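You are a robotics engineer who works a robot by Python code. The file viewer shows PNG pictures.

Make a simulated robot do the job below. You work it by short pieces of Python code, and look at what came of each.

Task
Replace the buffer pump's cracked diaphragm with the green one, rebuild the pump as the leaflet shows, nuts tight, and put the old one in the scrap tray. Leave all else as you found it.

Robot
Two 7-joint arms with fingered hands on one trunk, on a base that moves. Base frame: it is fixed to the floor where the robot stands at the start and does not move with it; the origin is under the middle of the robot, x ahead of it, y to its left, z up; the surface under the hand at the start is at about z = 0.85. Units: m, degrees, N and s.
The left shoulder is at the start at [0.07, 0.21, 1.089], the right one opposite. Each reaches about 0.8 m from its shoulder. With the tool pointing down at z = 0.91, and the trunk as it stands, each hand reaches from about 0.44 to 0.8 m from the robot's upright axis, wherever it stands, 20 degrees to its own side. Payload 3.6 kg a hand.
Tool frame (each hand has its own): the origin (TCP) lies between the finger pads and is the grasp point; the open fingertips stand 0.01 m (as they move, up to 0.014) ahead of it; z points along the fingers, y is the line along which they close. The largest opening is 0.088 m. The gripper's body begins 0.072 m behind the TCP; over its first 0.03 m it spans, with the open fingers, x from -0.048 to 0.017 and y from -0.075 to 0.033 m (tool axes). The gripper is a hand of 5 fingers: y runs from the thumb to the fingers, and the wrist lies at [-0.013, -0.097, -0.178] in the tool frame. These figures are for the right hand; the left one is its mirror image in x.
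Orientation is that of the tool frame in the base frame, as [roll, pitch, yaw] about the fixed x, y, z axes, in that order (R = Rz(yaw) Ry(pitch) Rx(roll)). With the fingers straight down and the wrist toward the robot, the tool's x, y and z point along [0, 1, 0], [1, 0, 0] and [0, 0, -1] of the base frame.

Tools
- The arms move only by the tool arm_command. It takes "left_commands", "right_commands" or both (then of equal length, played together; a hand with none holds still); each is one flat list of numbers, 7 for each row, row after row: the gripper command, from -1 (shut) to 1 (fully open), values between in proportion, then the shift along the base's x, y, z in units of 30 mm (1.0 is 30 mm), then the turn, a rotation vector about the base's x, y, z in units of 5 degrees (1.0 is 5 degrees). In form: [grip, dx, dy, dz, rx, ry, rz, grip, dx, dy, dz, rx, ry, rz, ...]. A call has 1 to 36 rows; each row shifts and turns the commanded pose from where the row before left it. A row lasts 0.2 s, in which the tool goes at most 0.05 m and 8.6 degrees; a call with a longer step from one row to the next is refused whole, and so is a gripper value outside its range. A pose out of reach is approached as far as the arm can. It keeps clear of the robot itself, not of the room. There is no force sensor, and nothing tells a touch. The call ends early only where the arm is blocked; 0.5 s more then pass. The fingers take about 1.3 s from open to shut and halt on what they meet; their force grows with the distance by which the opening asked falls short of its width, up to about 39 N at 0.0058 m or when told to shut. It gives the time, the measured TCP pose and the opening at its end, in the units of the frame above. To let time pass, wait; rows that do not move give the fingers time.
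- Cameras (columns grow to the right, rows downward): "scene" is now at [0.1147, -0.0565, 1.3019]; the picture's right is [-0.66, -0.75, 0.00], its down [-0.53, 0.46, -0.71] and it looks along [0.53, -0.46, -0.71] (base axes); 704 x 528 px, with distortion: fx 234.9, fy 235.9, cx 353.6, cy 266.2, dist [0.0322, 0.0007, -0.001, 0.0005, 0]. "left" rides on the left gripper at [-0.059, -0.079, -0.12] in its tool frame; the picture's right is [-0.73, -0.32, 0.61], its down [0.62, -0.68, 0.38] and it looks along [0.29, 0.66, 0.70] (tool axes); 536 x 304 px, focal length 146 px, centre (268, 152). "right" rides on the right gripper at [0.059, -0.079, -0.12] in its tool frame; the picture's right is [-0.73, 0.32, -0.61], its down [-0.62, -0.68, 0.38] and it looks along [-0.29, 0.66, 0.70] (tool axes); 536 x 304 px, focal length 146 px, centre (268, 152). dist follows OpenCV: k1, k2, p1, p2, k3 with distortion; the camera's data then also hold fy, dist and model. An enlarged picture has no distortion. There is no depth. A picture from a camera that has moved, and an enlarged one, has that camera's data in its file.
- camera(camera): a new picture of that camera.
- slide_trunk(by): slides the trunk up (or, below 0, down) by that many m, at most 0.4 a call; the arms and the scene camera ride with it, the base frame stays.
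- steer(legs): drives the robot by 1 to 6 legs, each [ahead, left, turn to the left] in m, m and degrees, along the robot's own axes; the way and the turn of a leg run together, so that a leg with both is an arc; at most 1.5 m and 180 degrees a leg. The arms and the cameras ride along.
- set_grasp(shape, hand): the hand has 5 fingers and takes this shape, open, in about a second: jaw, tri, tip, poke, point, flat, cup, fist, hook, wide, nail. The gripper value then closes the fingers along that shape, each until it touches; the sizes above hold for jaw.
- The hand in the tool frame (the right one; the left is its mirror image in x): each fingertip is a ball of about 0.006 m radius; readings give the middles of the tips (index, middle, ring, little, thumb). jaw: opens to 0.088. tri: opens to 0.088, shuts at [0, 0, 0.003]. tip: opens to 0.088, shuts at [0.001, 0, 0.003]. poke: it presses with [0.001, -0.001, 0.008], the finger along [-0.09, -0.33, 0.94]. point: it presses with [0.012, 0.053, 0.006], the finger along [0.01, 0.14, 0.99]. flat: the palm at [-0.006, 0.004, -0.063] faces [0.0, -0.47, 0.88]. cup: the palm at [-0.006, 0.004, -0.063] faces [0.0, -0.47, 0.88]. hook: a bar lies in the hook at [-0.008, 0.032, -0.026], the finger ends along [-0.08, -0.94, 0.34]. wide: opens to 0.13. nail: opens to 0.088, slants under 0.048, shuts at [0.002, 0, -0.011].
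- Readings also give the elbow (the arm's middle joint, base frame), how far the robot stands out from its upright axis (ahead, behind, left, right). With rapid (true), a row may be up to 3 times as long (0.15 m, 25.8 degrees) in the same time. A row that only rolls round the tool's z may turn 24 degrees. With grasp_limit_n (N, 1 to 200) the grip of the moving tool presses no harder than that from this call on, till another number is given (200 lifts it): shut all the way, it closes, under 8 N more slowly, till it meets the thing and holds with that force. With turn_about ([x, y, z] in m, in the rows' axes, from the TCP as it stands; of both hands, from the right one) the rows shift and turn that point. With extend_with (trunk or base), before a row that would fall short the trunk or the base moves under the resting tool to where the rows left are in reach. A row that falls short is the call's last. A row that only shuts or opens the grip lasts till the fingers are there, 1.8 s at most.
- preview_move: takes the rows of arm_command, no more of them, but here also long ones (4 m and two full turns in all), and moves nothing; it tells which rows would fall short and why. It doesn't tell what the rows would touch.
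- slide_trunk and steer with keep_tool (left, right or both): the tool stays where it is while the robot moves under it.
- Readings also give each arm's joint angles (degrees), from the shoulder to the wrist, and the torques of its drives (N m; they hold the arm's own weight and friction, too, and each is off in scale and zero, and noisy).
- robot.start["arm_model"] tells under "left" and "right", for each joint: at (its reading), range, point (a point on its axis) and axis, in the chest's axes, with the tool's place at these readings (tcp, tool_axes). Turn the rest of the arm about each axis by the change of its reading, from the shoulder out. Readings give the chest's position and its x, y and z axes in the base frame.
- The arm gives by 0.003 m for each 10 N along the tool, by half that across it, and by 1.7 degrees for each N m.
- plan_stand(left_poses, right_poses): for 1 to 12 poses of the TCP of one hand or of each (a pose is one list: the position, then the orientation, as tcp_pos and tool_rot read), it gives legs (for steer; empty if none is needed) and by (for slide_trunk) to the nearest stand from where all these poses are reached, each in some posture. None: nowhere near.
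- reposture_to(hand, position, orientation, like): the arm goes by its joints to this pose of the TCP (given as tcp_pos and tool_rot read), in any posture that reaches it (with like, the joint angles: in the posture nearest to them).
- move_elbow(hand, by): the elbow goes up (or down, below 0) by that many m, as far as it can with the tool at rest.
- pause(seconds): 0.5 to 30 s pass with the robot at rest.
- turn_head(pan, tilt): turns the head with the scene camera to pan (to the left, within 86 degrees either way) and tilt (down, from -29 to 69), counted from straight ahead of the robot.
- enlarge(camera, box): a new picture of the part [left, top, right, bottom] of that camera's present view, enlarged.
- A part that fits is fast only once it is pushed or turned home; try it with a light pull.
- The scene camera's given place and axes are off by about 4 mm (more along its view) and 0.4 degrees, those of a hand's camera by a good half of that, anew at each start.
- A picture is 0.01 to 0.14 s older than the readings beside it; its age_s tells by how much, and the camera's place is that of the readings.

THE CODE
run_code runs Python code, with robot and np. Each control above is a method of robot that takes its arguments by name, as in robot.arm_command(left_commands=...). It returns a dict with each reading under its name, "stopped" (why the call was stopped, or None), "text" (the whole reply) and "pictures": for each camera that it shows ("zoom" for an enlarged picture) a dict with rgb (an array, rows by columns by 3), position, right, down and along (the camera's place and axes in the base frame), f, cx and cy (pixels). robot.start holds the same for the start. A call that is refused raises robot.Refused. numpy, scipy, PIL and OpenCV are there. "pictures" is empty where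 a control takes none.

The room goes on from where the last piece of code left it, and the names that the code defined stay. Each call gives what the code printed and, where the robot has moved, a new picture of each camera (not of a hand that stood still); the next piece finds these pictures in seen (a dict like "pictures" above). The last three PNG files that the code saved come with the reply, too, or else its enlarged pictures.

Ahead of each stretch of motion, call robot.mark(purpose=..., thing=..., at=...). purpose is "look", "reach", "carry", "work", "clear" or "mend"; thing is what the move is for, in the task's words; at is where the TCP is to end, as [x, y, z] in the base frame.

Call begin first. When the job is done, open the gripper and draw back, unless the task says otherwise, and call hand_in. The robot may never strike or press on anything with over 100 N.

Request:
begin()

```text
The code runs in /workdir/runs/start0.
time: 0.0
left_tcp_pos: [0.5596, -0.1026, 1.0582]
left_tool_rot: [-179.9, -0.1, 90.0]
left_grip_width: 0.0877
left_shape: jaw
left_fingertips: [[-0.0045, 0.0488, 0.0019], [0.009, 0.0497, 0.0032], [0.023, 0.0494, 0.0001], [0.0354, 0.0478, -0.0154], [0.0002, -0.0499, 0.0015]]
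left_joint angles: [115.2, 0.2, -96.2, 74.0, 80.2, -80.8, 75.3]
left_joint torques: [13.19, 2.3, 5.34, -2.19, -0.46, 0.22, 0.17]
left_elbow: [0.3487, 0.1809, 1.2172]
right_tcp_pos: [0.3811, -0.4224, 1.1231]
right_tool_rot: [-180.0, 0.0, 89.9]
right_grip_width: 0.0875
right_shape: jaw
right_fingertips: [[0.0049, 0.0485, 0.0014], [-0.0089, 0.0504, 0.0033], [-0.0227, 0.0497, -0.0002], [-0.0363, 0.0477, -0.016], [-0.0004, -0.0501, 0.0014]]
right_joint angles: [35.3, 123.5, -15.1, 114.2, 116.7, -63.2, 13.6]
right_joint torques: [1.79, 12.34, 3.76, -3.11, -0.04, 0.36, -0.05]
right_elbow: [-0.004, -0.4702, 1.2393]
trunk travel left (down, up): [-0.625, 0.315]
robot x, y, heading: [0.0003, 0.0007, -0.1]
stands out: [0.624, 0.267, 0.267, 0.544]
chest position: [0.0026, -0.0021, 1.0886]
chest axes: [[1.0, 0.0, -0.0021], [0.0, 1.0, 0.0018], [0.0021, -0.0018, 1.0]]
head pan, tilt: [-41.1, 44.8]
at 0 s; pictures: scene, right, left
```

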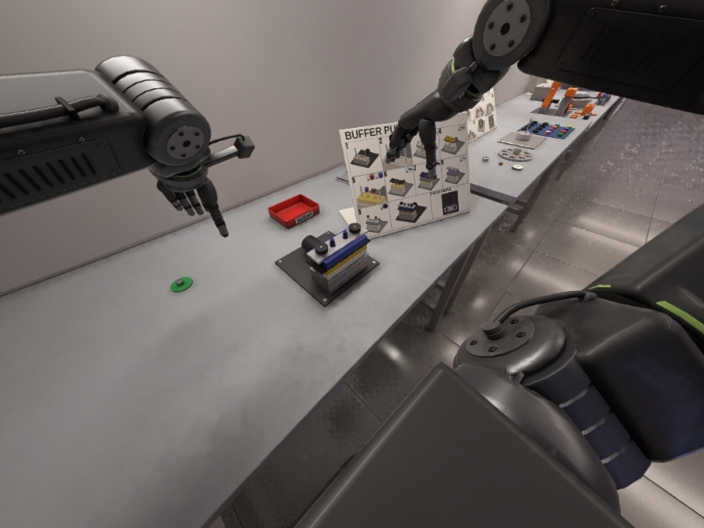

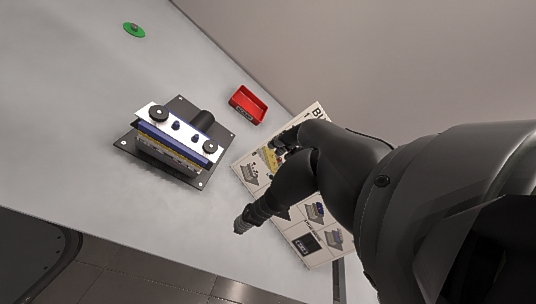

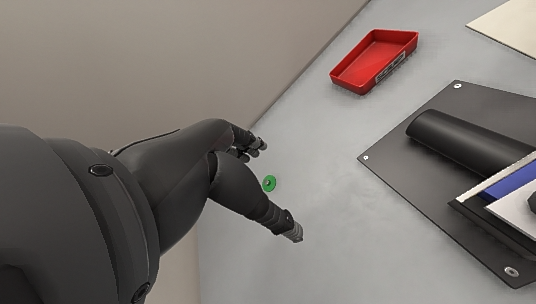

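```python
print(robot.start.keys())
for k,v in robot.start['pictures'].items(): print(k,{a:b for a,b in v.items() if a!='rgb'})
r1=robot.enlarge(camera='scene',box=[335,105,480,245])
r2=robot.enlarge(camera='scene',box=[270,205,390,310])
r3=robot.enlarge(camera='right',box=[100,80,240,200])
print(r1['text'])
print({a:b for a,b in r1['pictures']['zoom'].items() if a!='rgb'})
print(robot.start['arm_model'])
```

```text
dict_keys(['stopped', 'text', 'time', 'left_tcp_pos', 'left_tool_rot', 'left_grip_width', 'left_shape', 'left_fingertips', 'left_joint angles', 'left_joint torques', 'left_elbow', 'right_tcp_pos', 'right_tool_rot', 'right_grip_width', 'right_shape', 'right_fingertips', 'right_joint angles', 'right_joint torques', 'right_elbow', 'trunk travel left (down, up)', 'robot x, y, heading', 'stands out', 'chest position', 'chest axes', 'head pan, tilt', 'pictures', 'arm_model'])
scene {'position': array([ 0.1147, -0.0565,  1.3019]), 'right': array([-0.6574, -0.7536,  0.    ]), 'down': array([-0.5329,  0.4649, -0.707 ]), 'along': array([ 0.5328, -0.4648, -0.7072]), 'f': 234.9, 'cx': 353.6, 'cy': 266.2, 'fy': 235.9, 'dist': array([ 0.0322,  0.0007, -0.001 ,  0.0005,  0.    ]), 'model': 'radial', 'age_s': 0.026}
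right {'position': array([ 0.3036, -0.3631,  1.2429]), 'right': array([ 0.3226, -0.7265,  0.6067]), 'down': array([-0.6818, -0.623 , -0.3834]), 'along': array([ 0.6565, -0.29  , -0.6964]), 'f': 146.4, 'cx': 268.0, 'cy': 152.0, 'age_s': 0.043}
left {'position': array([ 0.4824, -0.1612,  1.1796]), 'right': array([-0.3228, -0.727 , -0.606 ]), 'down': array([-0.6816,  0.6228, -0.3841]), 'along': array([ 0.6568,  0.289 , -0.6965]), 'f': 146.4, 'cx': 268.0, 'cy': 152.0, 'age_s': 0.043}
3.83 times; it has an f, cx and cy of its own
{'position': array([ 0.1147, -0.0565,  1.3019]), 'right': array([-0.6574, -0.7536,  0.    ]), 'down': array([-0.5329,  0.4649, -0.707 ]), 'along': array([ 0.5328, -0.4648, -0.7072]), 'f': 899.9, 'cx': 147.9, 'cy': 604.5, 'age_s': 0.026}
{'left': {'at': [115.2, 0.16, -96.2, 73.97, 80.2, -80.85, 75.3], 'range': [[-66.0, 170.0], [-23.0, 147.0], [-147.0, 147.0], [2.0, 144.0], [-164.0, 164.0], [-81.0, 81.0], [-172.0, 172.0]], 'point': [[0.0677, 0.1443, 0.0], [0.0677, 0.2123, -0.0001], [0.1509, 0.2126, 0.0393], [0.3464, 0.1844, 0.1283], [0.399, 0.1036, 0.1436], [0.4577, -0.0855, 0.149], [0.4909, -0.0856, 0.1051]], 'axis': [[0.0, -1.0, 0.0018], [-0.4277, 0.0016, 0.9039], [-0.9039, -0.0036, -0.4277], [0.4249, 0.1064, -0.899], [-0.2965, 0.9546, -0.0271], [-0.7705, -0.2559, -0.5838], [-0.6042, 0.0016, 0.7968]], 'slides': [False, False, False, False, False, False, False], 'tcp': [0.5551, -0.0985, -0.0285], 'tool_axes': [[-0.0007, 1.0, -0.0026], [1.0, 0.0007, 0.003], [0.003, -0.0026, -1.0]]}, 'right': {'at': [35.32, 123.52, -15.1, 114.17, 116.71, -63.21, 13.64], 'range': [[-66.0, 170.0], [-23.0, 147.0], [-147.0, 147.0], [2.0, 144.0], [-164.0, 164.0], [-81.0, 81.0], [-172.0, 172.0]], 'point': [[0.0677, -0.1404, 0.0005], [0.0677, -0.2083, 0.0007], [0.0383, -0.285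, 0.0422], [-0.0039, -0.468, 0.1503], [0.0882, -0.4722, 0.1822], [0.2791, -0.4305, 0.2148], [0.3123, -0.4307, 0.171]], 'axis': [[0.0, -1.0, 0.0018], [-0.8147, -0.0011, -0.5798], [-0.3202, -0.8328, 0.4515], [-0.2545, 0.5347, 0.8058], [0.9636, 0.2104, 0.1647], [0.1872, -0.9714, 0.1458], [0.6045, -0.0031, -0.7966]], 'slides': [False, False, False, False, False, False, False], 'tcp': [0.3765, -0.4186, 0.0373], 'tool_axes': [[0.0006, 1.0, -0.0034], [1.0, -0.0006, 0.0033], [0.0033, -0.0034, -1.0]]}}
at 0 s; pictures: 002_zoom.png, 003_zoom.png, 004_zoom.png
```

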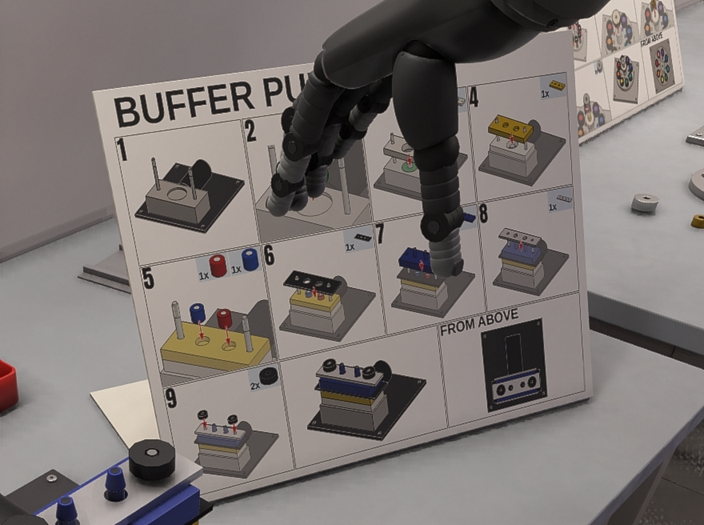

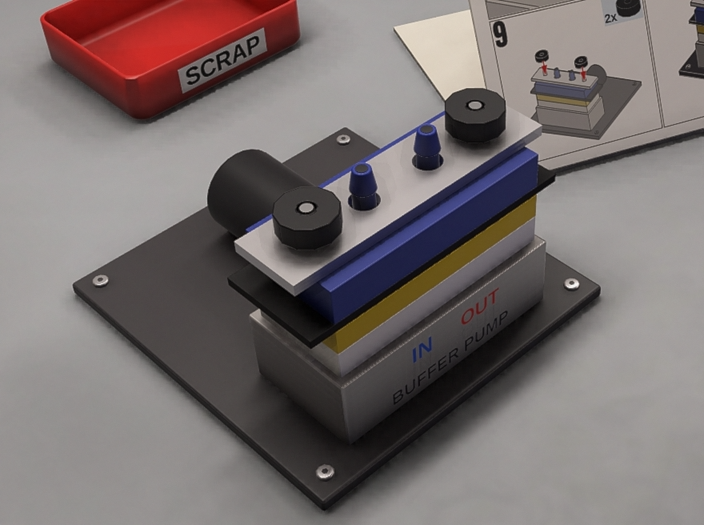

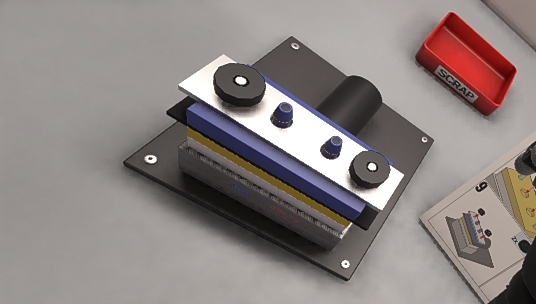

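```python
from PIL import Image
def zoom(cam,box,name=None,scale=1):
    r=robot.enlarge(camera=cam,box=box)
    p=r['pictures']['zoom']
    if name:
        im=Image.fromarray(p['rgb'])
        if scale!=1: im=im.resize((int(im.width*scale),int(im.height*scale)),Image.LANCZOS)
        im.save(name)
    return p
z1=zoom('scene',[340,130,420,190],'a.png',1.5)
z2=zoom('scene',[345,170,425,230],'b.png',1.5)
z3=zoom('scene',[400,120,480,180],'c.png',1.5)
```

```text
at 0 s; pictures: a.png, b.png, c.png
```

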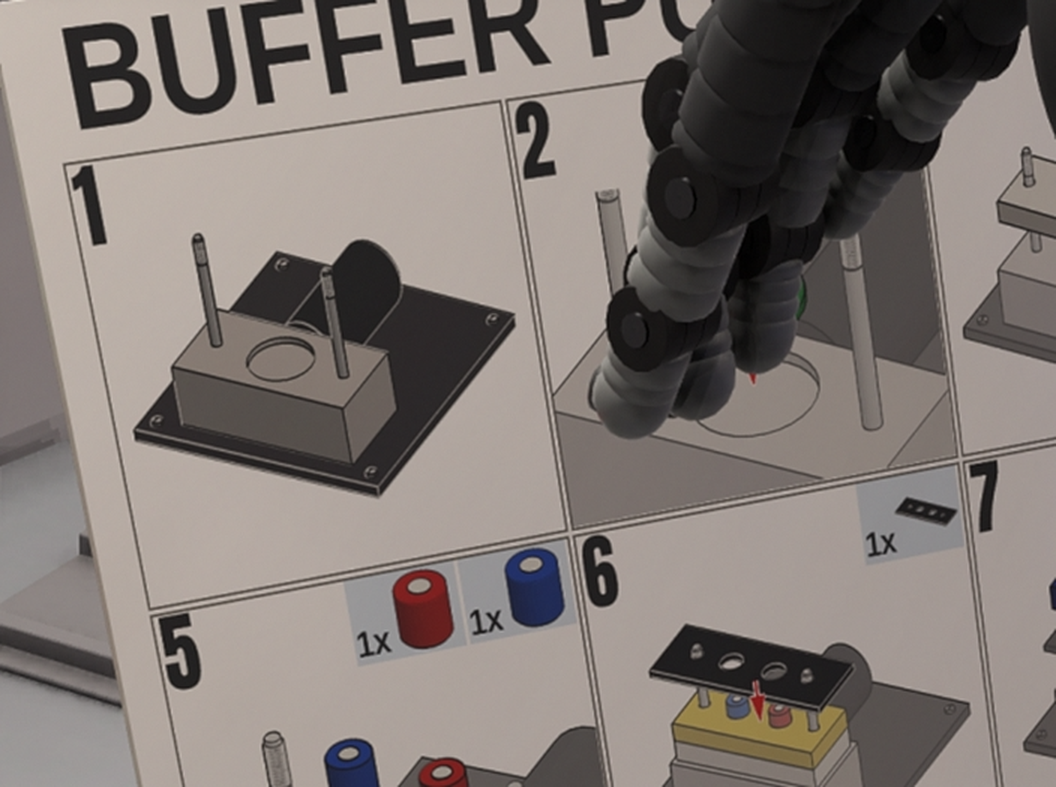

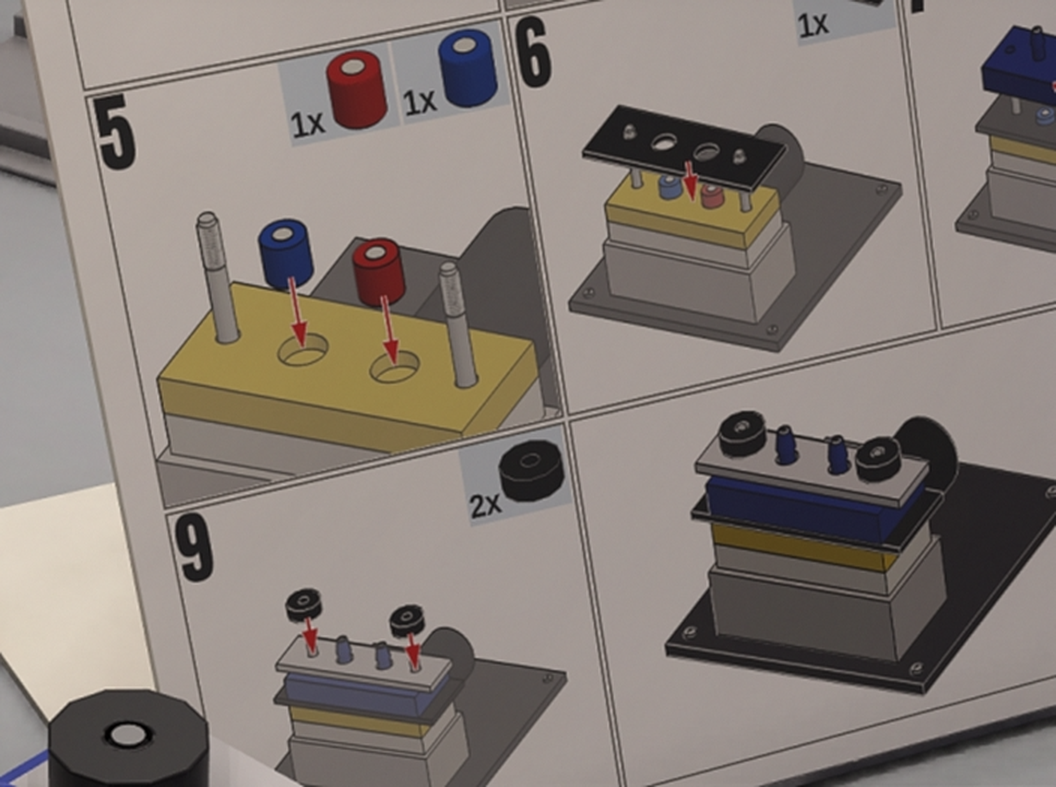

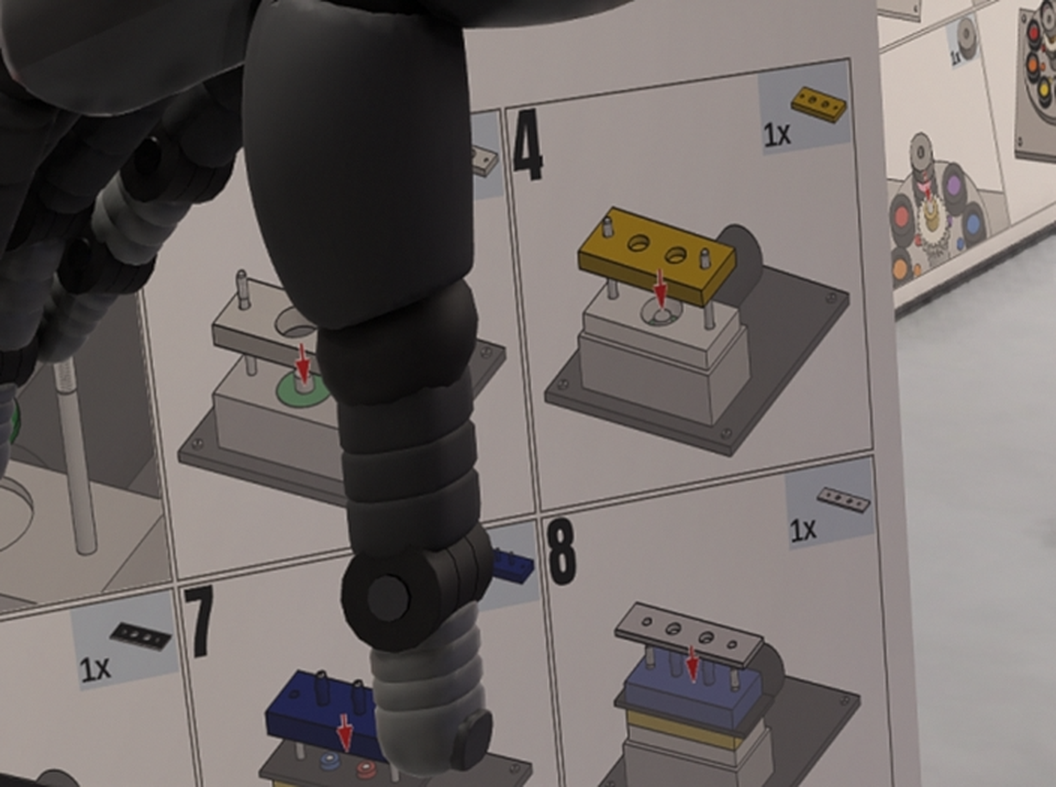

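```python
import cv2, pickle
from scipy.spatial.transform import Rotation as Rot
from scipy.optimize import least_squares
np.set_printoptions(precision=4,suppress=True,linewidth=160)
S0=zoom('scene',[285,212,385,300],'a.png',1.6)
R0=zoom('right',[122,92,228,180],'b.png',2.4)
G0=zoom('scene',[150,255,215,305],'c.png',1)
for p in (S0,R0,G0): print(p['rgb'].shape,{a:b for a,b in p.items() if a!='rgb'})
def ray(p,u,v):
    x=(u-p['cx'])/p['f']; y=(v-p['cy'])/p.get('fy',p['f'])
    if 'dist' in p and p['dist'] is not None:
        q=cv2.undistortPoints(np.array([[[x,y]]],float),np.eye(3),np.array(p['dist']))[0,0]; x,y=q
    d=np.array(p['along'])+x*np.array(p['right'])+y*np.array(p['down'])
    return np.array(p['position']),d/np.linalg.norm(d)
def onz(p,u,v,z):
    o,d=ray(p,u,v); return o+d*(z-o[2])/d[2]
def proj(p,X):
    X=np.atleast_2d(X)-p['position']
    z=X@p['along']; x=X@p['right']/z; y=X@p['down']/z
    if 'dist' in p and p['dist'] is not None:
        k1,k2,p1,p2,k3=p['dist']; r2=x*x+y*y; k=1+k1*r2+k2*r2**2+k3*r2**3
        x,y=x*k+2*p1*x*y+p2*(r2+2*x*x), y*k+p1*(r2+2*y*y)+2*p2*x*y
    return np.c_[p['cx']+p['f']*x,p['cy']+p.get('fy',p['f'])*y]
def tri(obs):
    A=np.zeros((3,3));b=np.zeros(3);rs=[]
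    for p,u,v in obs:
        o,d=ray(p,u,v);M=np.eye(3)-np.outer(d,d);A+=M;b+=M@o;rs.append((o,M))
    X=np.linalg.solve(A,b)
    return X,[round(float(np.linalg.norm(M@(X-o)))*1000,2) for o,M in rs]
```

```text
(525, 704, 3) {'position': array([ 0.1147, -0.0565,  1.3019]), 'right': array([-0.6574, -0.7536,  0.    ]), 'down': array([-0.5329,  0.4649, -0.707 ]), 'along': array([ 0.5328, -0.4648, -0.7072]), 'f': 1409.4, 'cx': 463.2, 'cy': 322.7, 'age_s': 0.026}
(304, 536, 3) {'position': array([ 0.3036, -0.3631,  1.2429]), 'right': array([ 0.3226, -0.7265,  0.6067]), 'down': array([-0.6818, -0.623 , -0.3834]), 'along': array([ 0.6565, -0.29  , -0.6964]), 'f': 505.8, 'cx': 589.3, 'cy': 207.3, 'age_s': 0.043}
(525, 704, 3) {'position': array([ 0.1147, -0.0565,  1.3019]), 'right': array([-0.6574, -0.7536,  0.    ]), 'down': array([-0.5329,  0.4649, -0.707 ]), 'along': array([ 0.5328, -0.4648, -0.7072]), 'f': 2501.0, 'cx': 2142.4, 'cy': 116.6, 'age_s': 0.026}
at 0 s; pictures: a.png, b.png, c.png
```

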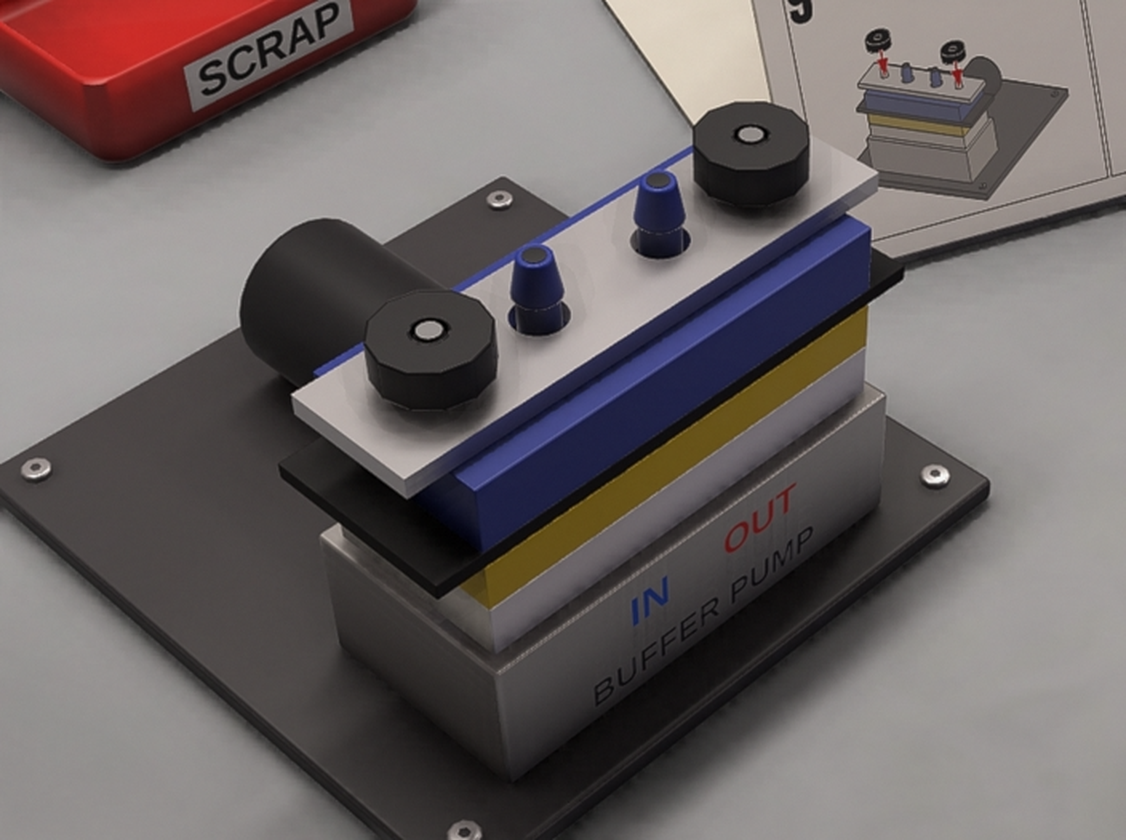

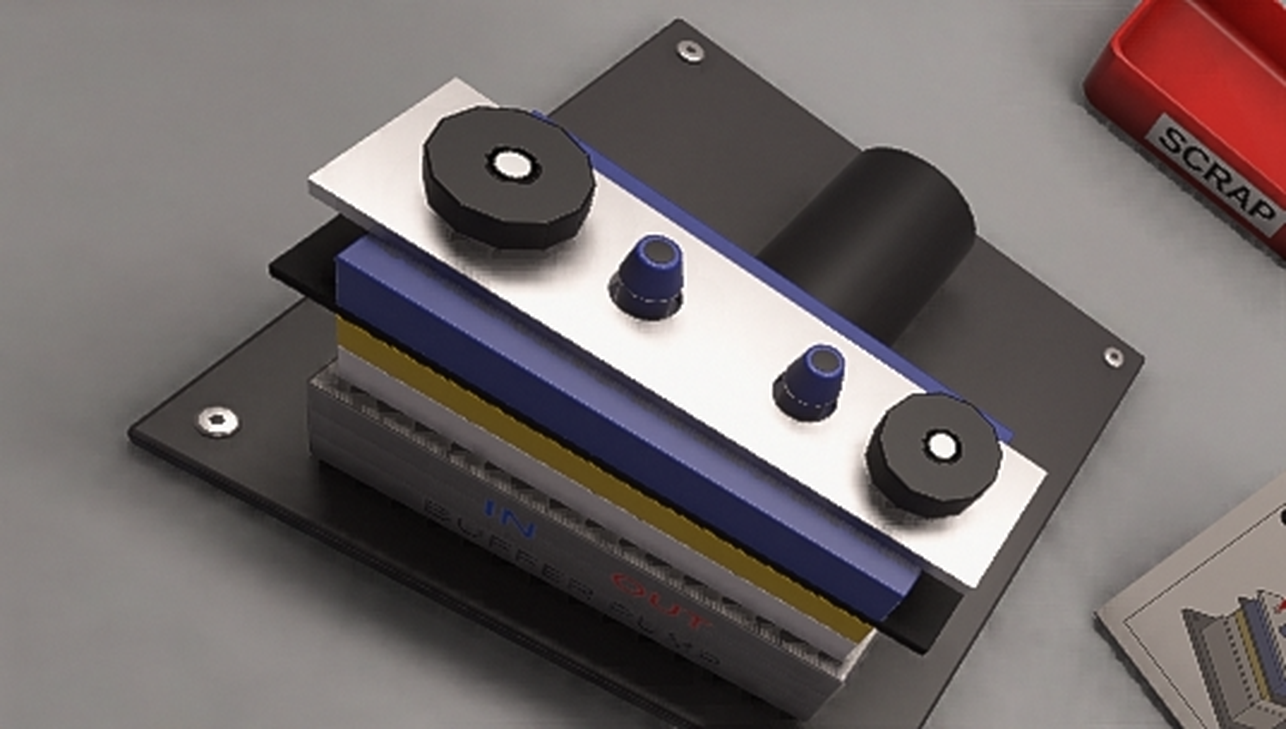

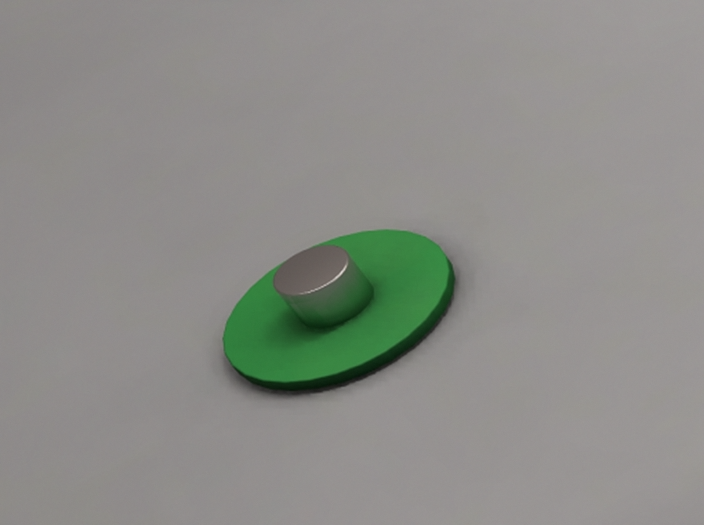

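```python
pts={
'studL':((428.5,329.5),(512.5,164)),
'studR':((750.5,133.5),(941.5,445)),
'nipL':((534.5,256),(659,251)),
'nipR':((658,180),(824,358.5)),
'clampFL':((406,481),(309,180)),
'clampBL':((292,397),(456,78)),
'clampFR':((879,175),(975,587)),
'blueFL':((475,488),(337,257)),
'blueFR':((871,227),(912,593)),
'gaskFL':((436,583),(269,267)),
'gaskFR':((905,268),(925,649)),
'ywFL':((491,609),(338,346)),
'baseFL':((499,672),(307,379)),
'screwFL':((464,832),(217,420)),
'screwBL':((36,467),(690,49)),
'screwBR':((499,198),(1113,355)),
}
P={}
for k,(a,b) in pts.items():
    X,e=tri([(S0,a[0]/1.6,a[1]/1.6),(R0,b[0]/2.4,b[1]/2.4)]);P[k]=X;print(k,X,e)
print(onz(G0,311,269,0.861), onz(G0,339,306,0.853))
L0=zoom('left',[245,165,295,200],'a.png',1.5)
L1=zoom('left',[340,60,536,304],'b.png',2)
T0=zoom('scene',[260,185,330,235],'c.png',1)
```

```text
studL [ 0.4549 -0.2571  0.9758] [3.28, 3.28]
studR [ 0.4619 -0.3587  0.9778] [3.56, 3.56]
nipL [ 0.457  -0.2885  0.9793] [3.54, 3.54]
nipR [ 0.4596 -0.3274  0.9804] [3.66, 3.66]
clampFL [ 0.4335 -0.2333  0.9595] [3.59, 3.59]
clampBL [ 0.4728 -0.2298  0.9598] [3.47, 3.47]
clampFR [ 0.4453 -0.3865  0.9611] [4.24, 4.24]
blueFL [ 0.4259 -0.2461  0.9545] [3.44, 3.44]
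blueFR [ 0.4375 -0.3762  0.9545] [4.54, 4.54]
gaskFL [ 0.4247 -0.2324  0.9341] [3.27, 3.27]
gaskFR [ 0.4363 -0.3882  0.9356] [4.53, 4.53]
ywFL [ 0.4256 -0.246   0.9154] [3.82, 3.82]
baseFL [ 0.4208 -0.2428  0.8999] [4.25, 4.25]
screwFL [ 0.4153 -0.2243  0.8588] [3.99, 3.99]
screwBL [ 0.5982 -0.2091  0.8604] [3.4, 3.4]
screwBR [ 0.6097 -0.3815  0.8634] [3.67, 3.67]
[0.6916 0.0113 0.861 ] [0.685  0.0107 0.853 ]
at 0 s; pictures: a.png, b.png, c.png
```

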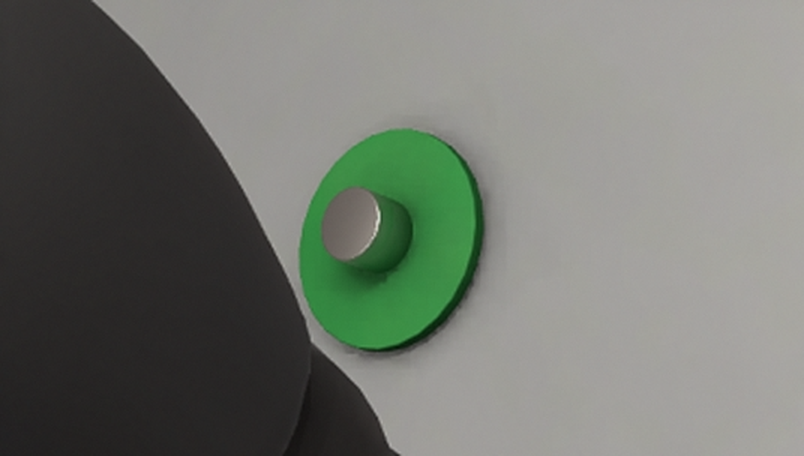

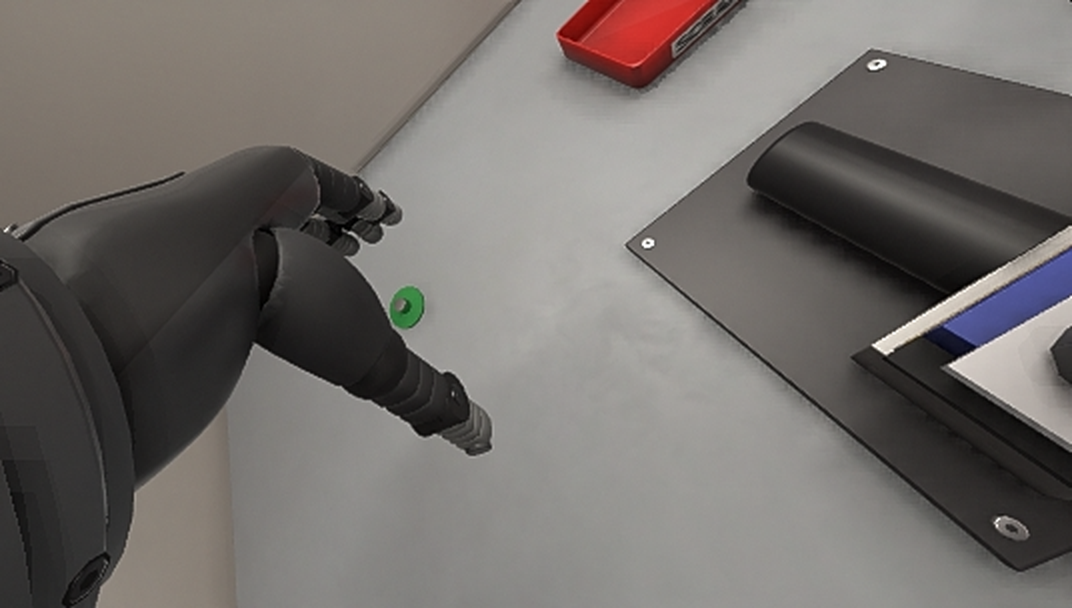

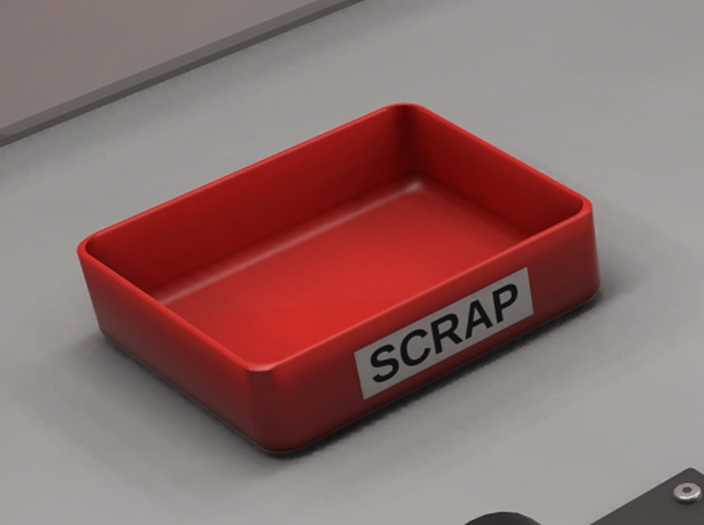

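```python
import time
st=robot.start
def Rof(rpy): return Rot.from_euler('xyz',rpy,degrees=True).as_matrix()
def tipsW(r,h):
    return np.array(r[h+'_tcp_pos'])+np.array(r[h+'_fingertips'])@Rof(r[h+'_tool_rot']).T
def show(p,name,scale=1.5,pts=None,circ=None,lines=None):
    im=cv2.resize(np.ascontiguousarray(p['rgb']),None,fx=scale,fy=scale,interpolation=cv2.INTER_CUBIC)
    def q(uv): return tuple(int(round((c*scale-0.5)*16)) for c in uv)
    if pts is not None:
        for X in np.atleast_2d(pts):
            uv=proj(p,X)[0]
            if np.all(np.abs(uv)<5000):
                cv2.circle(im,q(uv),2*16,(255,0,0),-1,cv2.LINE_AA,4)
                if circ:
                    d=(X-p['position'])@p['along']; cv2.circle(im,q(uv),int(circ/d*p['f']*scale*16),(255,255,0),1,cv2.LINE_AA,4)
    if lines is not None:
        for L in lines:
            uv=proj(p,L)
            if np.all(np.abs(uv)<5000):
                for a,b in zip(uv[:-1],uv[1:]): cv2.line(im,q(a),q(b),(0,255,0),1,cv2.LINE_AA,4)
    Image.fromarray(im).save(name)
HR=zoom('scene',[370,90,470,180]); show(HR,'a.png',1.5,tipsW(st,'right'),0.006)
HL=zoom('scene',[145,160,245,245]); show(HL,'b.png',1.5,tipsW(st,'left'),0.006)
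HRc=zoom('right',[215,110,345,245]); show(HRc,'c.png',2.5,tipsW(st,'right'),0.006)
```

```text
at 0 s; pictures: a.png, b.png, c.png
```

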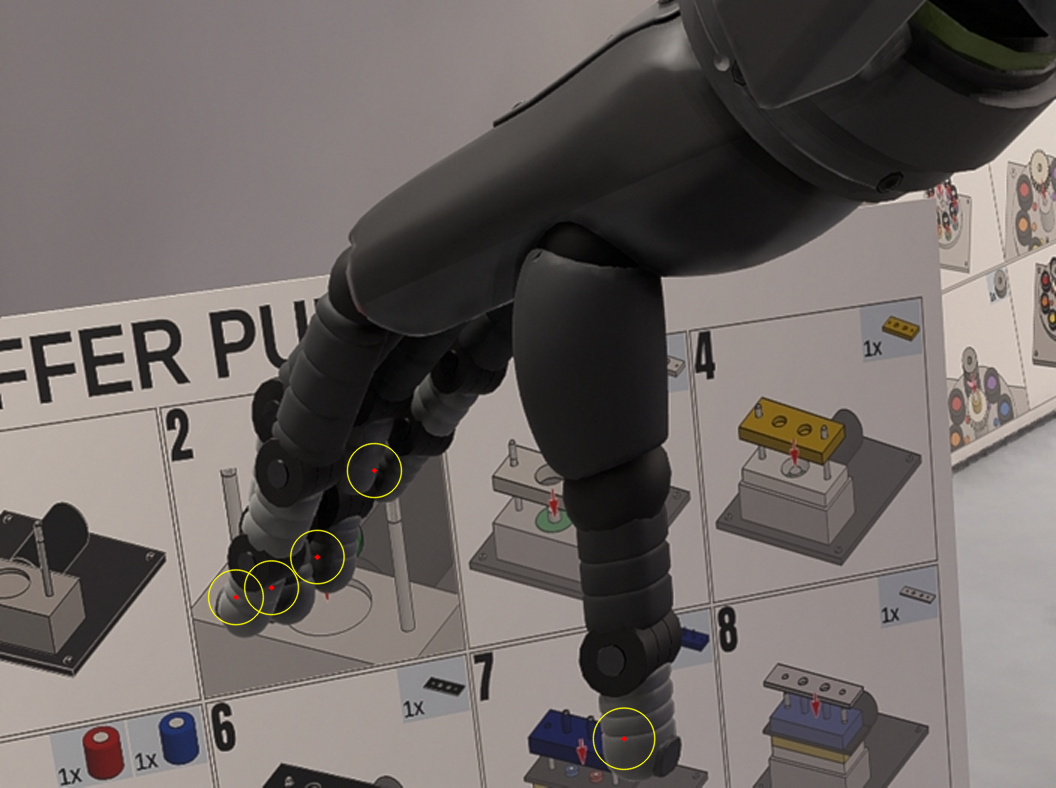

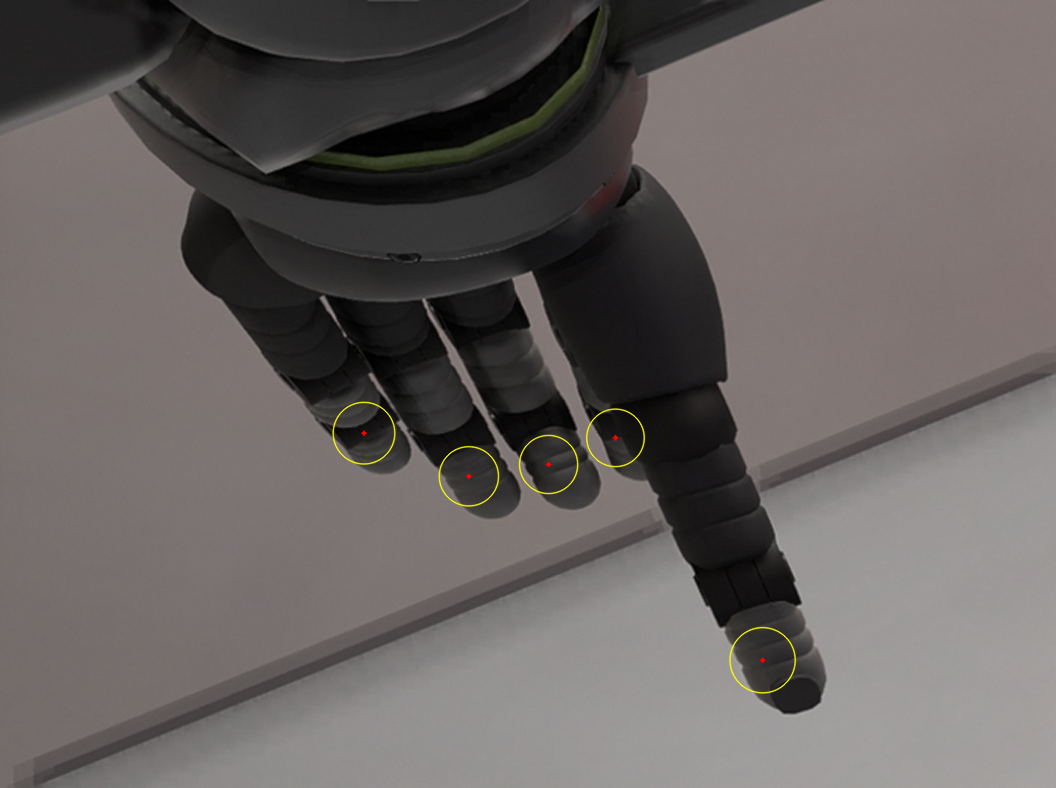

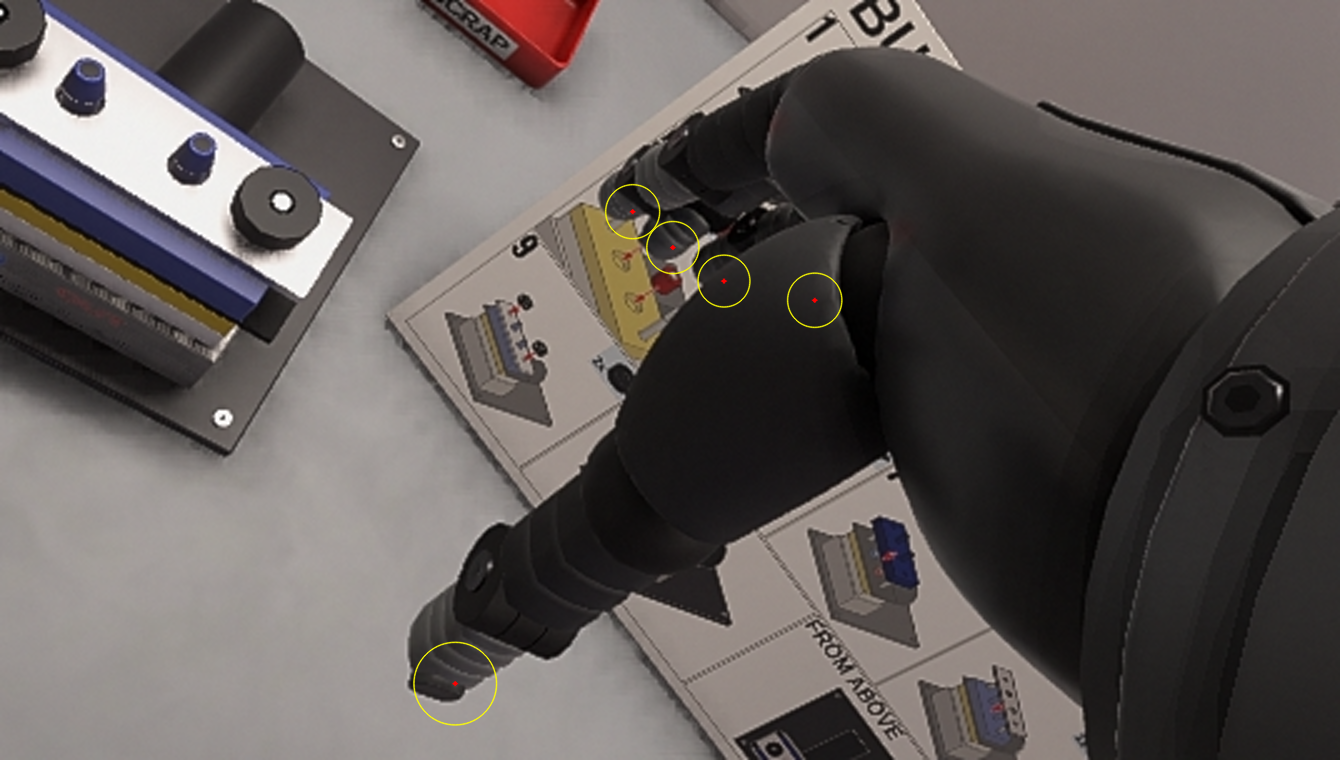

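```python
AM=st['arm_model']
def fk(h,q,full=False):
    m=AM[h];R=np.eye(3);t=np.zeros(3);ps=[]
    for i in range(7):
        a=np.array(m['axis'][i]);a/=np.linalg.norm(a);p=np.array(m['point'][i])
        ps.append(R@p+t)
        Ri=Rot.from_rotvec(a*np.radians(q[i]-m['at'][i])).as_matrix()
        t=t+R@(p-Ri@p);R=R@Ri
    out=(R@np.array(m['tcp'])+t,R@np.array(m['tool_axes']).T)
    return out+(ps,) if full else out
def Rdown(yaw): return Rof([180,0,yaw])
from scipy.optimize import minimize
def ik(h,p,R,chest=(0,0,1.0886),q0=None,w=1.0):
    lo,hi=np.array(AM[h]['range']).T;mid=(lo+hi)/2;half=(hi-lo)/2
    if q0 is None:q0=np.array(AM[h]['at'])
    def f(q):
        a,b=fk(h,q)
        return np.r_[(a+chest-np.array(p))*1000,Rot.from_matrix(b@R.T).as_rotvec()*200,0.3*w*((q-mid)/half)**3]
    s=least_squares(f,np.clip(q0,lo+.01,hi-.01),bounds=(lo,hi),max_nfev=80)
    return s.x,np.linalg.norm(s.fun[:6]),np.min(np.minimum(s.x-lo,hi-s.x))
for ch in [(0,0,1.0886),(0,0,1.2),(0,-0.2,1.0886),(0,-0.2,1.2)]:
    print('chest',ch)
    for nm,p in [('nutL',[.455,-.257,.97]),('nutR',[.462,-.359,.97])]:
        q=None;o=[]
        for yaw in (25,45,70,95,120,145,165):
            q,e,mg=ik('right',p,Rdown(yaw),ch,q);o.append(f'{yaw}:{e:.0f}/{mg:.0f}')
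        print(' ',nm,o)
    for h,nm,p,yaw in [('right','white',[.458,-.308,.91],94),('left','white',[.458,-.308,.91],94),('right','green',[.69,.01,.86],110),('left','green',[.69,.01,.86],80),('right','tray',[.72,-.33,.89],90),('left','tray',[.72,-.33,.89],60)]:
        q,e,mg=ik(h,p,Rdown(yaw),ch);print(' ',h,nm,q.round(0),round(e,1),round(mg))
print(onz(T0,340,230,0.88),[onz(T0,*uv,0.878) for uv in [(75,247),(403,100),(597,203),(255,373)]])
```

```text
chest (0, 0, 1.0886)
  nutL ['25:0/0', '45:0/6', '70:0/13', '95:0/14', '120:0/20', '145:0/29', '165:0/25']
  nutR ['25:0/9', '45:0/17', '70:0/20', '95:0/24', '120:0/32', '145:0/24', '165:0/14']
  right white [-23. 113.  12. 127.  66. -42.  59.] 0.0 17
  left white [ 91. -23. -92.  69.  54. -81.  97.] 53.7 0
  right green [-66. 147.  51.  97.  61. -23.  70.] 138.9 0
  left green [ 86.   8. -94.  54.  64. -56.  45.] 0.0 25
  right tray [ 77.  34. -63.  47.  63. -60.  10.] 0.0 21
  left tray [ 83. -23. -90.  30.  60. -34.  37.] 128.3 0
chest (0, 0, 1.2)
  nutL ['25:0/0', '45:0/6', '70:0/12', '95:0/14', '120:0/20', '145:0/23', '165:0/13']
  nutR ['25:0/0', '45:0/1', '70:0/14', '95:0/24', '120:0/32', '145:0/25', '165:0/14']
  right white [ 48.  79. -67. 123.  44. -52.  53.] 0.0 21
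  left white [ 68. -23. -90.  65.  30. -80.  94.] 55.1 0
  right green [ 69.   0. -79.  37.  55. -45.  23.] 0.0 23
  left green [ 70.   3. -82.  42.  48. -49.  40.] 0.0 26
  right tray [ 66.  28. -56.  36.  58. -49.   4.] 0.0 32
  left tray [ 72. -23. -90.  27.  48. -28.  41.] 142.5 0
chest (0, -0.2, 1.0886)
  nutL ['25:83/0', '45:60/0', '70:26/0', '95:0/0', '120:0/4', '145:0/7', '165:0/7']
  nutR ['25:36/0', '45:9/0', '70:0/3', '95:0/13', '120:0/18', '145:0/21', '165:0/18']
  right white [-53. 144.  49. 130.  60. -58.  99.] 0.0 3
  left white [ 121.   -7. -119.  100.   80.  -66.  114.] 0.0 15
  right green [-66. 147.  58. 107.  47. -23.  88.] 277.7 0
  left green [ 84.  35. -88.  66.  70. -52.  27.] 0.0 29
  right tray [-66. 147.  49.  85.  72. -31.  68.] 79.4 0
  left tray [ 87. -21. -90.  11.  85. -45.   4.] 30.6 2
chest (0, -0.2, 1.2)
  nutL ['25:88/0', '45:71/0', '70:45/0', '95:19/0', '120:0/0', '145:0/3', '165:0/0']
  nutR ['25:33/0', '45:10/0', '70:0/1', '95:0/9', '120:0/13', '145:0/12', '165:0/6']
  right white [  90.   43. -114.  126.   37.  -69.   95.] 0.0 12
  left white [ 102.   -8. -122.   96.   61.  -70.  120.] 0.0 11
  right green [ 71. -23. -90.  20.  51. -35.  40.] 61.4 0
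  left green [ 70.  30. -83.  57.  62. -43.  24.] 0.0 38
  right tray [ 68.  13. -66.  45.  42. -55.  34.] 0.0 26
  left tray [ 76. -20. -93.  11.  81. -34.   6.] 43.0 3
[ 0.7775 -0.3674  0.88  ] [array([ 0.8294, -0.2967,  0.878 ]), array([ 0.8432, -0.4326,  0.878 ]), array([ 0.7381, -0.4441,  0.878 ]), array([ 0.7248, -0.305 ,  0.878 ])]
at 0 s; pictures: none, as the robot has not moved
```

```python
lib=r'''
from scipy.ndimage import map_coordinates, gaussian_filter
def Rz(a): return Rot.from_euler('z',a,degrees=True).as_matrix()
def corr(p,d):
    """camera corrected by d=(3 mm shifts, 3 deg turns) in its own axes"""
    B=np.c_[p['right'],p['down'],p['along']]
    U,_,Vt=np.linalg.svd(B);B=U@Vt
    q=dict(p);q['position']=np.array(p['position'])+B@np.array(d[:3])/1000
    B=B@Rot.from_rotvec(np.radians(d[3:6])).as_matrix()
    q['right'],q['down'],q['along']=B.T
    return q
def W(M,X):
    """pump frame (mm) -> base frame (m)"""
    return (np.atleast_2d(X)@Rz(M['yaw']).T+[M['px'],M['py'],0])/1000
def toP(M,X):
    return (np.atleast_2d(X)*1000-[M['px'],M['py'],0])@Rz(M['yaw'])
'''
exec(lib)
M=dict(px=458.4,py=-308,yaw=4.3,zp=857,zb=900,zw=914,zy=930,zg=934,zh=954,zc=960,zs=976,zn=980,zsc=859,
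       bx=32,by=69,hx=28,hy=65,gx=28,gy=78,cx=20,cy=77,s=51,n=19.5,sx0=-37,sx1=147,sy=87)
def feat(M):
    F={'studL':[0,M['s'],M['zs']],'studR':[0,-M['s'],M['zs']],'nipL':[0,M['n'],M['zn']],'nipR':[0,-M['n'],M['zn']]}
    for a,sx in (('F',-1),('B',1)):
        for b,sy in (('L',1),('R',-1)):
            for nm,hx,hy,z in [('clamp','cx','cy','zc'),('clampU','cx','cy','zh'),('blue','hx','hy','zh'),('blueU','hx','hy','zg'),('gask','gx','gy','zg'),('gaskU','gx','gy','zy'),('yw','hx','hy','zw'),('wb','hx','hy','zb'),('base','bx','by','zb'),('baseU','bx','by','zp')]:
                F[nm+a+b]=[sx*M[hx],sy*M[hy],M[z]]
            F['screw'+a+b]=[M['sx0'] if sx<0 else M['sx1'],sy*M['sy'],M['zsc']]
    return F
obs=[]
for k,(a,b) in pts.items():
    obs+= [('S0',k,a[0]/1.6,a[1]/1.6),('R0',k,b[0]/2.4,b[1]/2.4)]
for k,u,v in [('screwFR',935,475),('clampUFL',407,497),('blueUFL',483,551),('gaskBL',279,463),('gaskUFL',437,596),('wbFL',495,652),('ywFR',864,350),('wbFR',862,393),('baseFR',886,394),('baseBL',320,536),('baseUFL',513,781),('blueBL',314,372),('clampUFR',877,189)]: obs.append(('S0',k,u/1.6,v/1.6))
for k,u,v in [('clampBR',1048,471),('blueBR',1013,436),('blueUFL',337,307),('wbFL',338,374)]: obs.append(('R0',k,u/2.4,v/2.4))
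for k,u,v in [('screwBL',648,243.5),('screwBR',877,64.5),('screwFL',1011,527),('clampBL',946,365.5),('gaskBL',850,357)]: obs.append(('L1',k,u/2,v/2))
V={'S0':('scene',S0),'R0':('right',R0),'L1':('left',L1),'G0':('scene',G0),'L0':('left',L0)}
CAM={c:np.zeros(6) for c in ('scene','right','left')}
SIG={'scene':np.array([2.5,2.5,4,.25,.25,.25]),'right':np.array([1.5,1.5,2.2,.15,.15,.15]),'left':np.array([1.5,1.5,2.2,.15,.15,.15])}
keys=list(M)
def res(x):
    m=dict(zip(keys,x));c={n:x[len(keys)+6*i:len(keys)+6*i+6] for i,n in enumerate(CAM)}
    F=feat(m);r=[]
    cs={v:corr(p,c[n]) for v,(n,p) in V.items()}
    for v,k,a,b in obs: r+=list((proj(cs[v],W(m,F[k]))[0]-[a,b])/0.7)
    g=x[-3:]/1000
    r+=list((proj(cs['G0'],g)[0]-[311,269])/1.5)+list((proj(cs['L0'],g)[0]-[350.5/1.5,224/1.5])/1.5)
    for n in CAM: r+=list(c[n]/SIG[n])
    return np.array(r)
x0=np.r_[[M[k] for k in keys],np.zeros(18),690,11,863]
s=least_squares(res,x0,loss='soft_l1')
M=dict(zip(keys,s.x));print({k:round(v,2) for k,v in M.items()})
C=np.sqrt(np.diag(np.linalg.inv(s.jac.T@s.jac)));print('sd',C[:5])
for i,n in enumerate(CAM): CAM[n]=s.x[len(keys)+6*i:len(keys)+6*i+6];print(n,CAM[n])
print(s.x[-3:]);print([(o[0],o[1],round(float(np.hypot(*s.fun[2*i:2*i+2])),1)) for i,o in enumerate(obs) if np.hypot(*s.fun[2*i:2*i+2])>1.5])
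def boxlines(M,hx,hy,z0,z1):
    c=np.array([[-hx,-hy],[hx,-hy],[hx,hy],[-hx,hy],[-hx,-hy]])
    return [W(M,np.c_[c,[z]*5]) for z in (z0,z1)]+[W(M,[[*a,z0],[*a,z1]]) for a in c[:4]]
show(corr(HR,CAM['scene']),'a.png',1.2,tipsW(st,'right'),0.006)
show(corr(HL,CAM['scene']),'b.png',1.2,tipsW(st,'left'),0.006)
show(corr(HRc,CAM['right']),'c.png',2,tipsW(st,'right'),0.006)
```

```text
{'px': np.float64(460.1), 'py': np.float64(-306.06), 'yaw': np.float64(4.78), 'zp': np.float64(864.45), 'zb': np.float64(904.88), 'zw': np.float64(919.66), 'zy': np.float64(935.39), 'zg': np.float64(938.81), 'zh': np.float64(959.09), 'zc': np.float64(964.1), 'zs': np.float64(979.77), 'zn': np.float64(982.62), 'zsc': np.float64(865.54), 'bx': np.float64(33.34), 'by': np.float64(68.1), 'hx': np.float64(28.21), 'hy': np.float64(64.72), 'gx': np.float64(28.48), 'gy': np.float64(78.55), 'cx': np.float64(19.76), 'cy': np.float64(76.94), 's': np.float64(51.36), 'n': np.float64(19.7), 'sx0': np.float64(-37.53), 'sx1': np.float64(146.37), 'sy': np.float64(86.79)}
sd [2.7032 1.5558 0.1425 4.5762 4.1925]
scene [-4.1642 -2.0114  2.4579  0.3063 -0.1684  0.087 ]
right [ 1.1814  0.3907 -4.7158 -0.018   0.0181  0.0673]
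left [ 0.5975  1.4398  2.3377 -0.1045 -0.1289  0.0215]
[690.069   11.3605 871.1546]
[('R0', 'blueFR', 4.8), ('S0', 'gaskFL', 2.2), ('S0', 'ywFL', 1.8), ('R0', 'baseFL', 1.7), ('S0', 'blueUFL', 1.5), ('S0', 'wbFR', 1.8), ('S0', 'baseBL', 3.4), ('S0', 'blueBL', 1.7), ('S0', 'clampUFR', 2.3), ('R0', 'clampBR', 1.7), ('R0', 'blueBR', 2.8), ('R0', 'blueUFL', 1.6), ('R0', 'wbFL', 1.6), ('L1', 'gaskBL', 24.7)]
at 0 s; pictures: a.png, b.png, c.png
```

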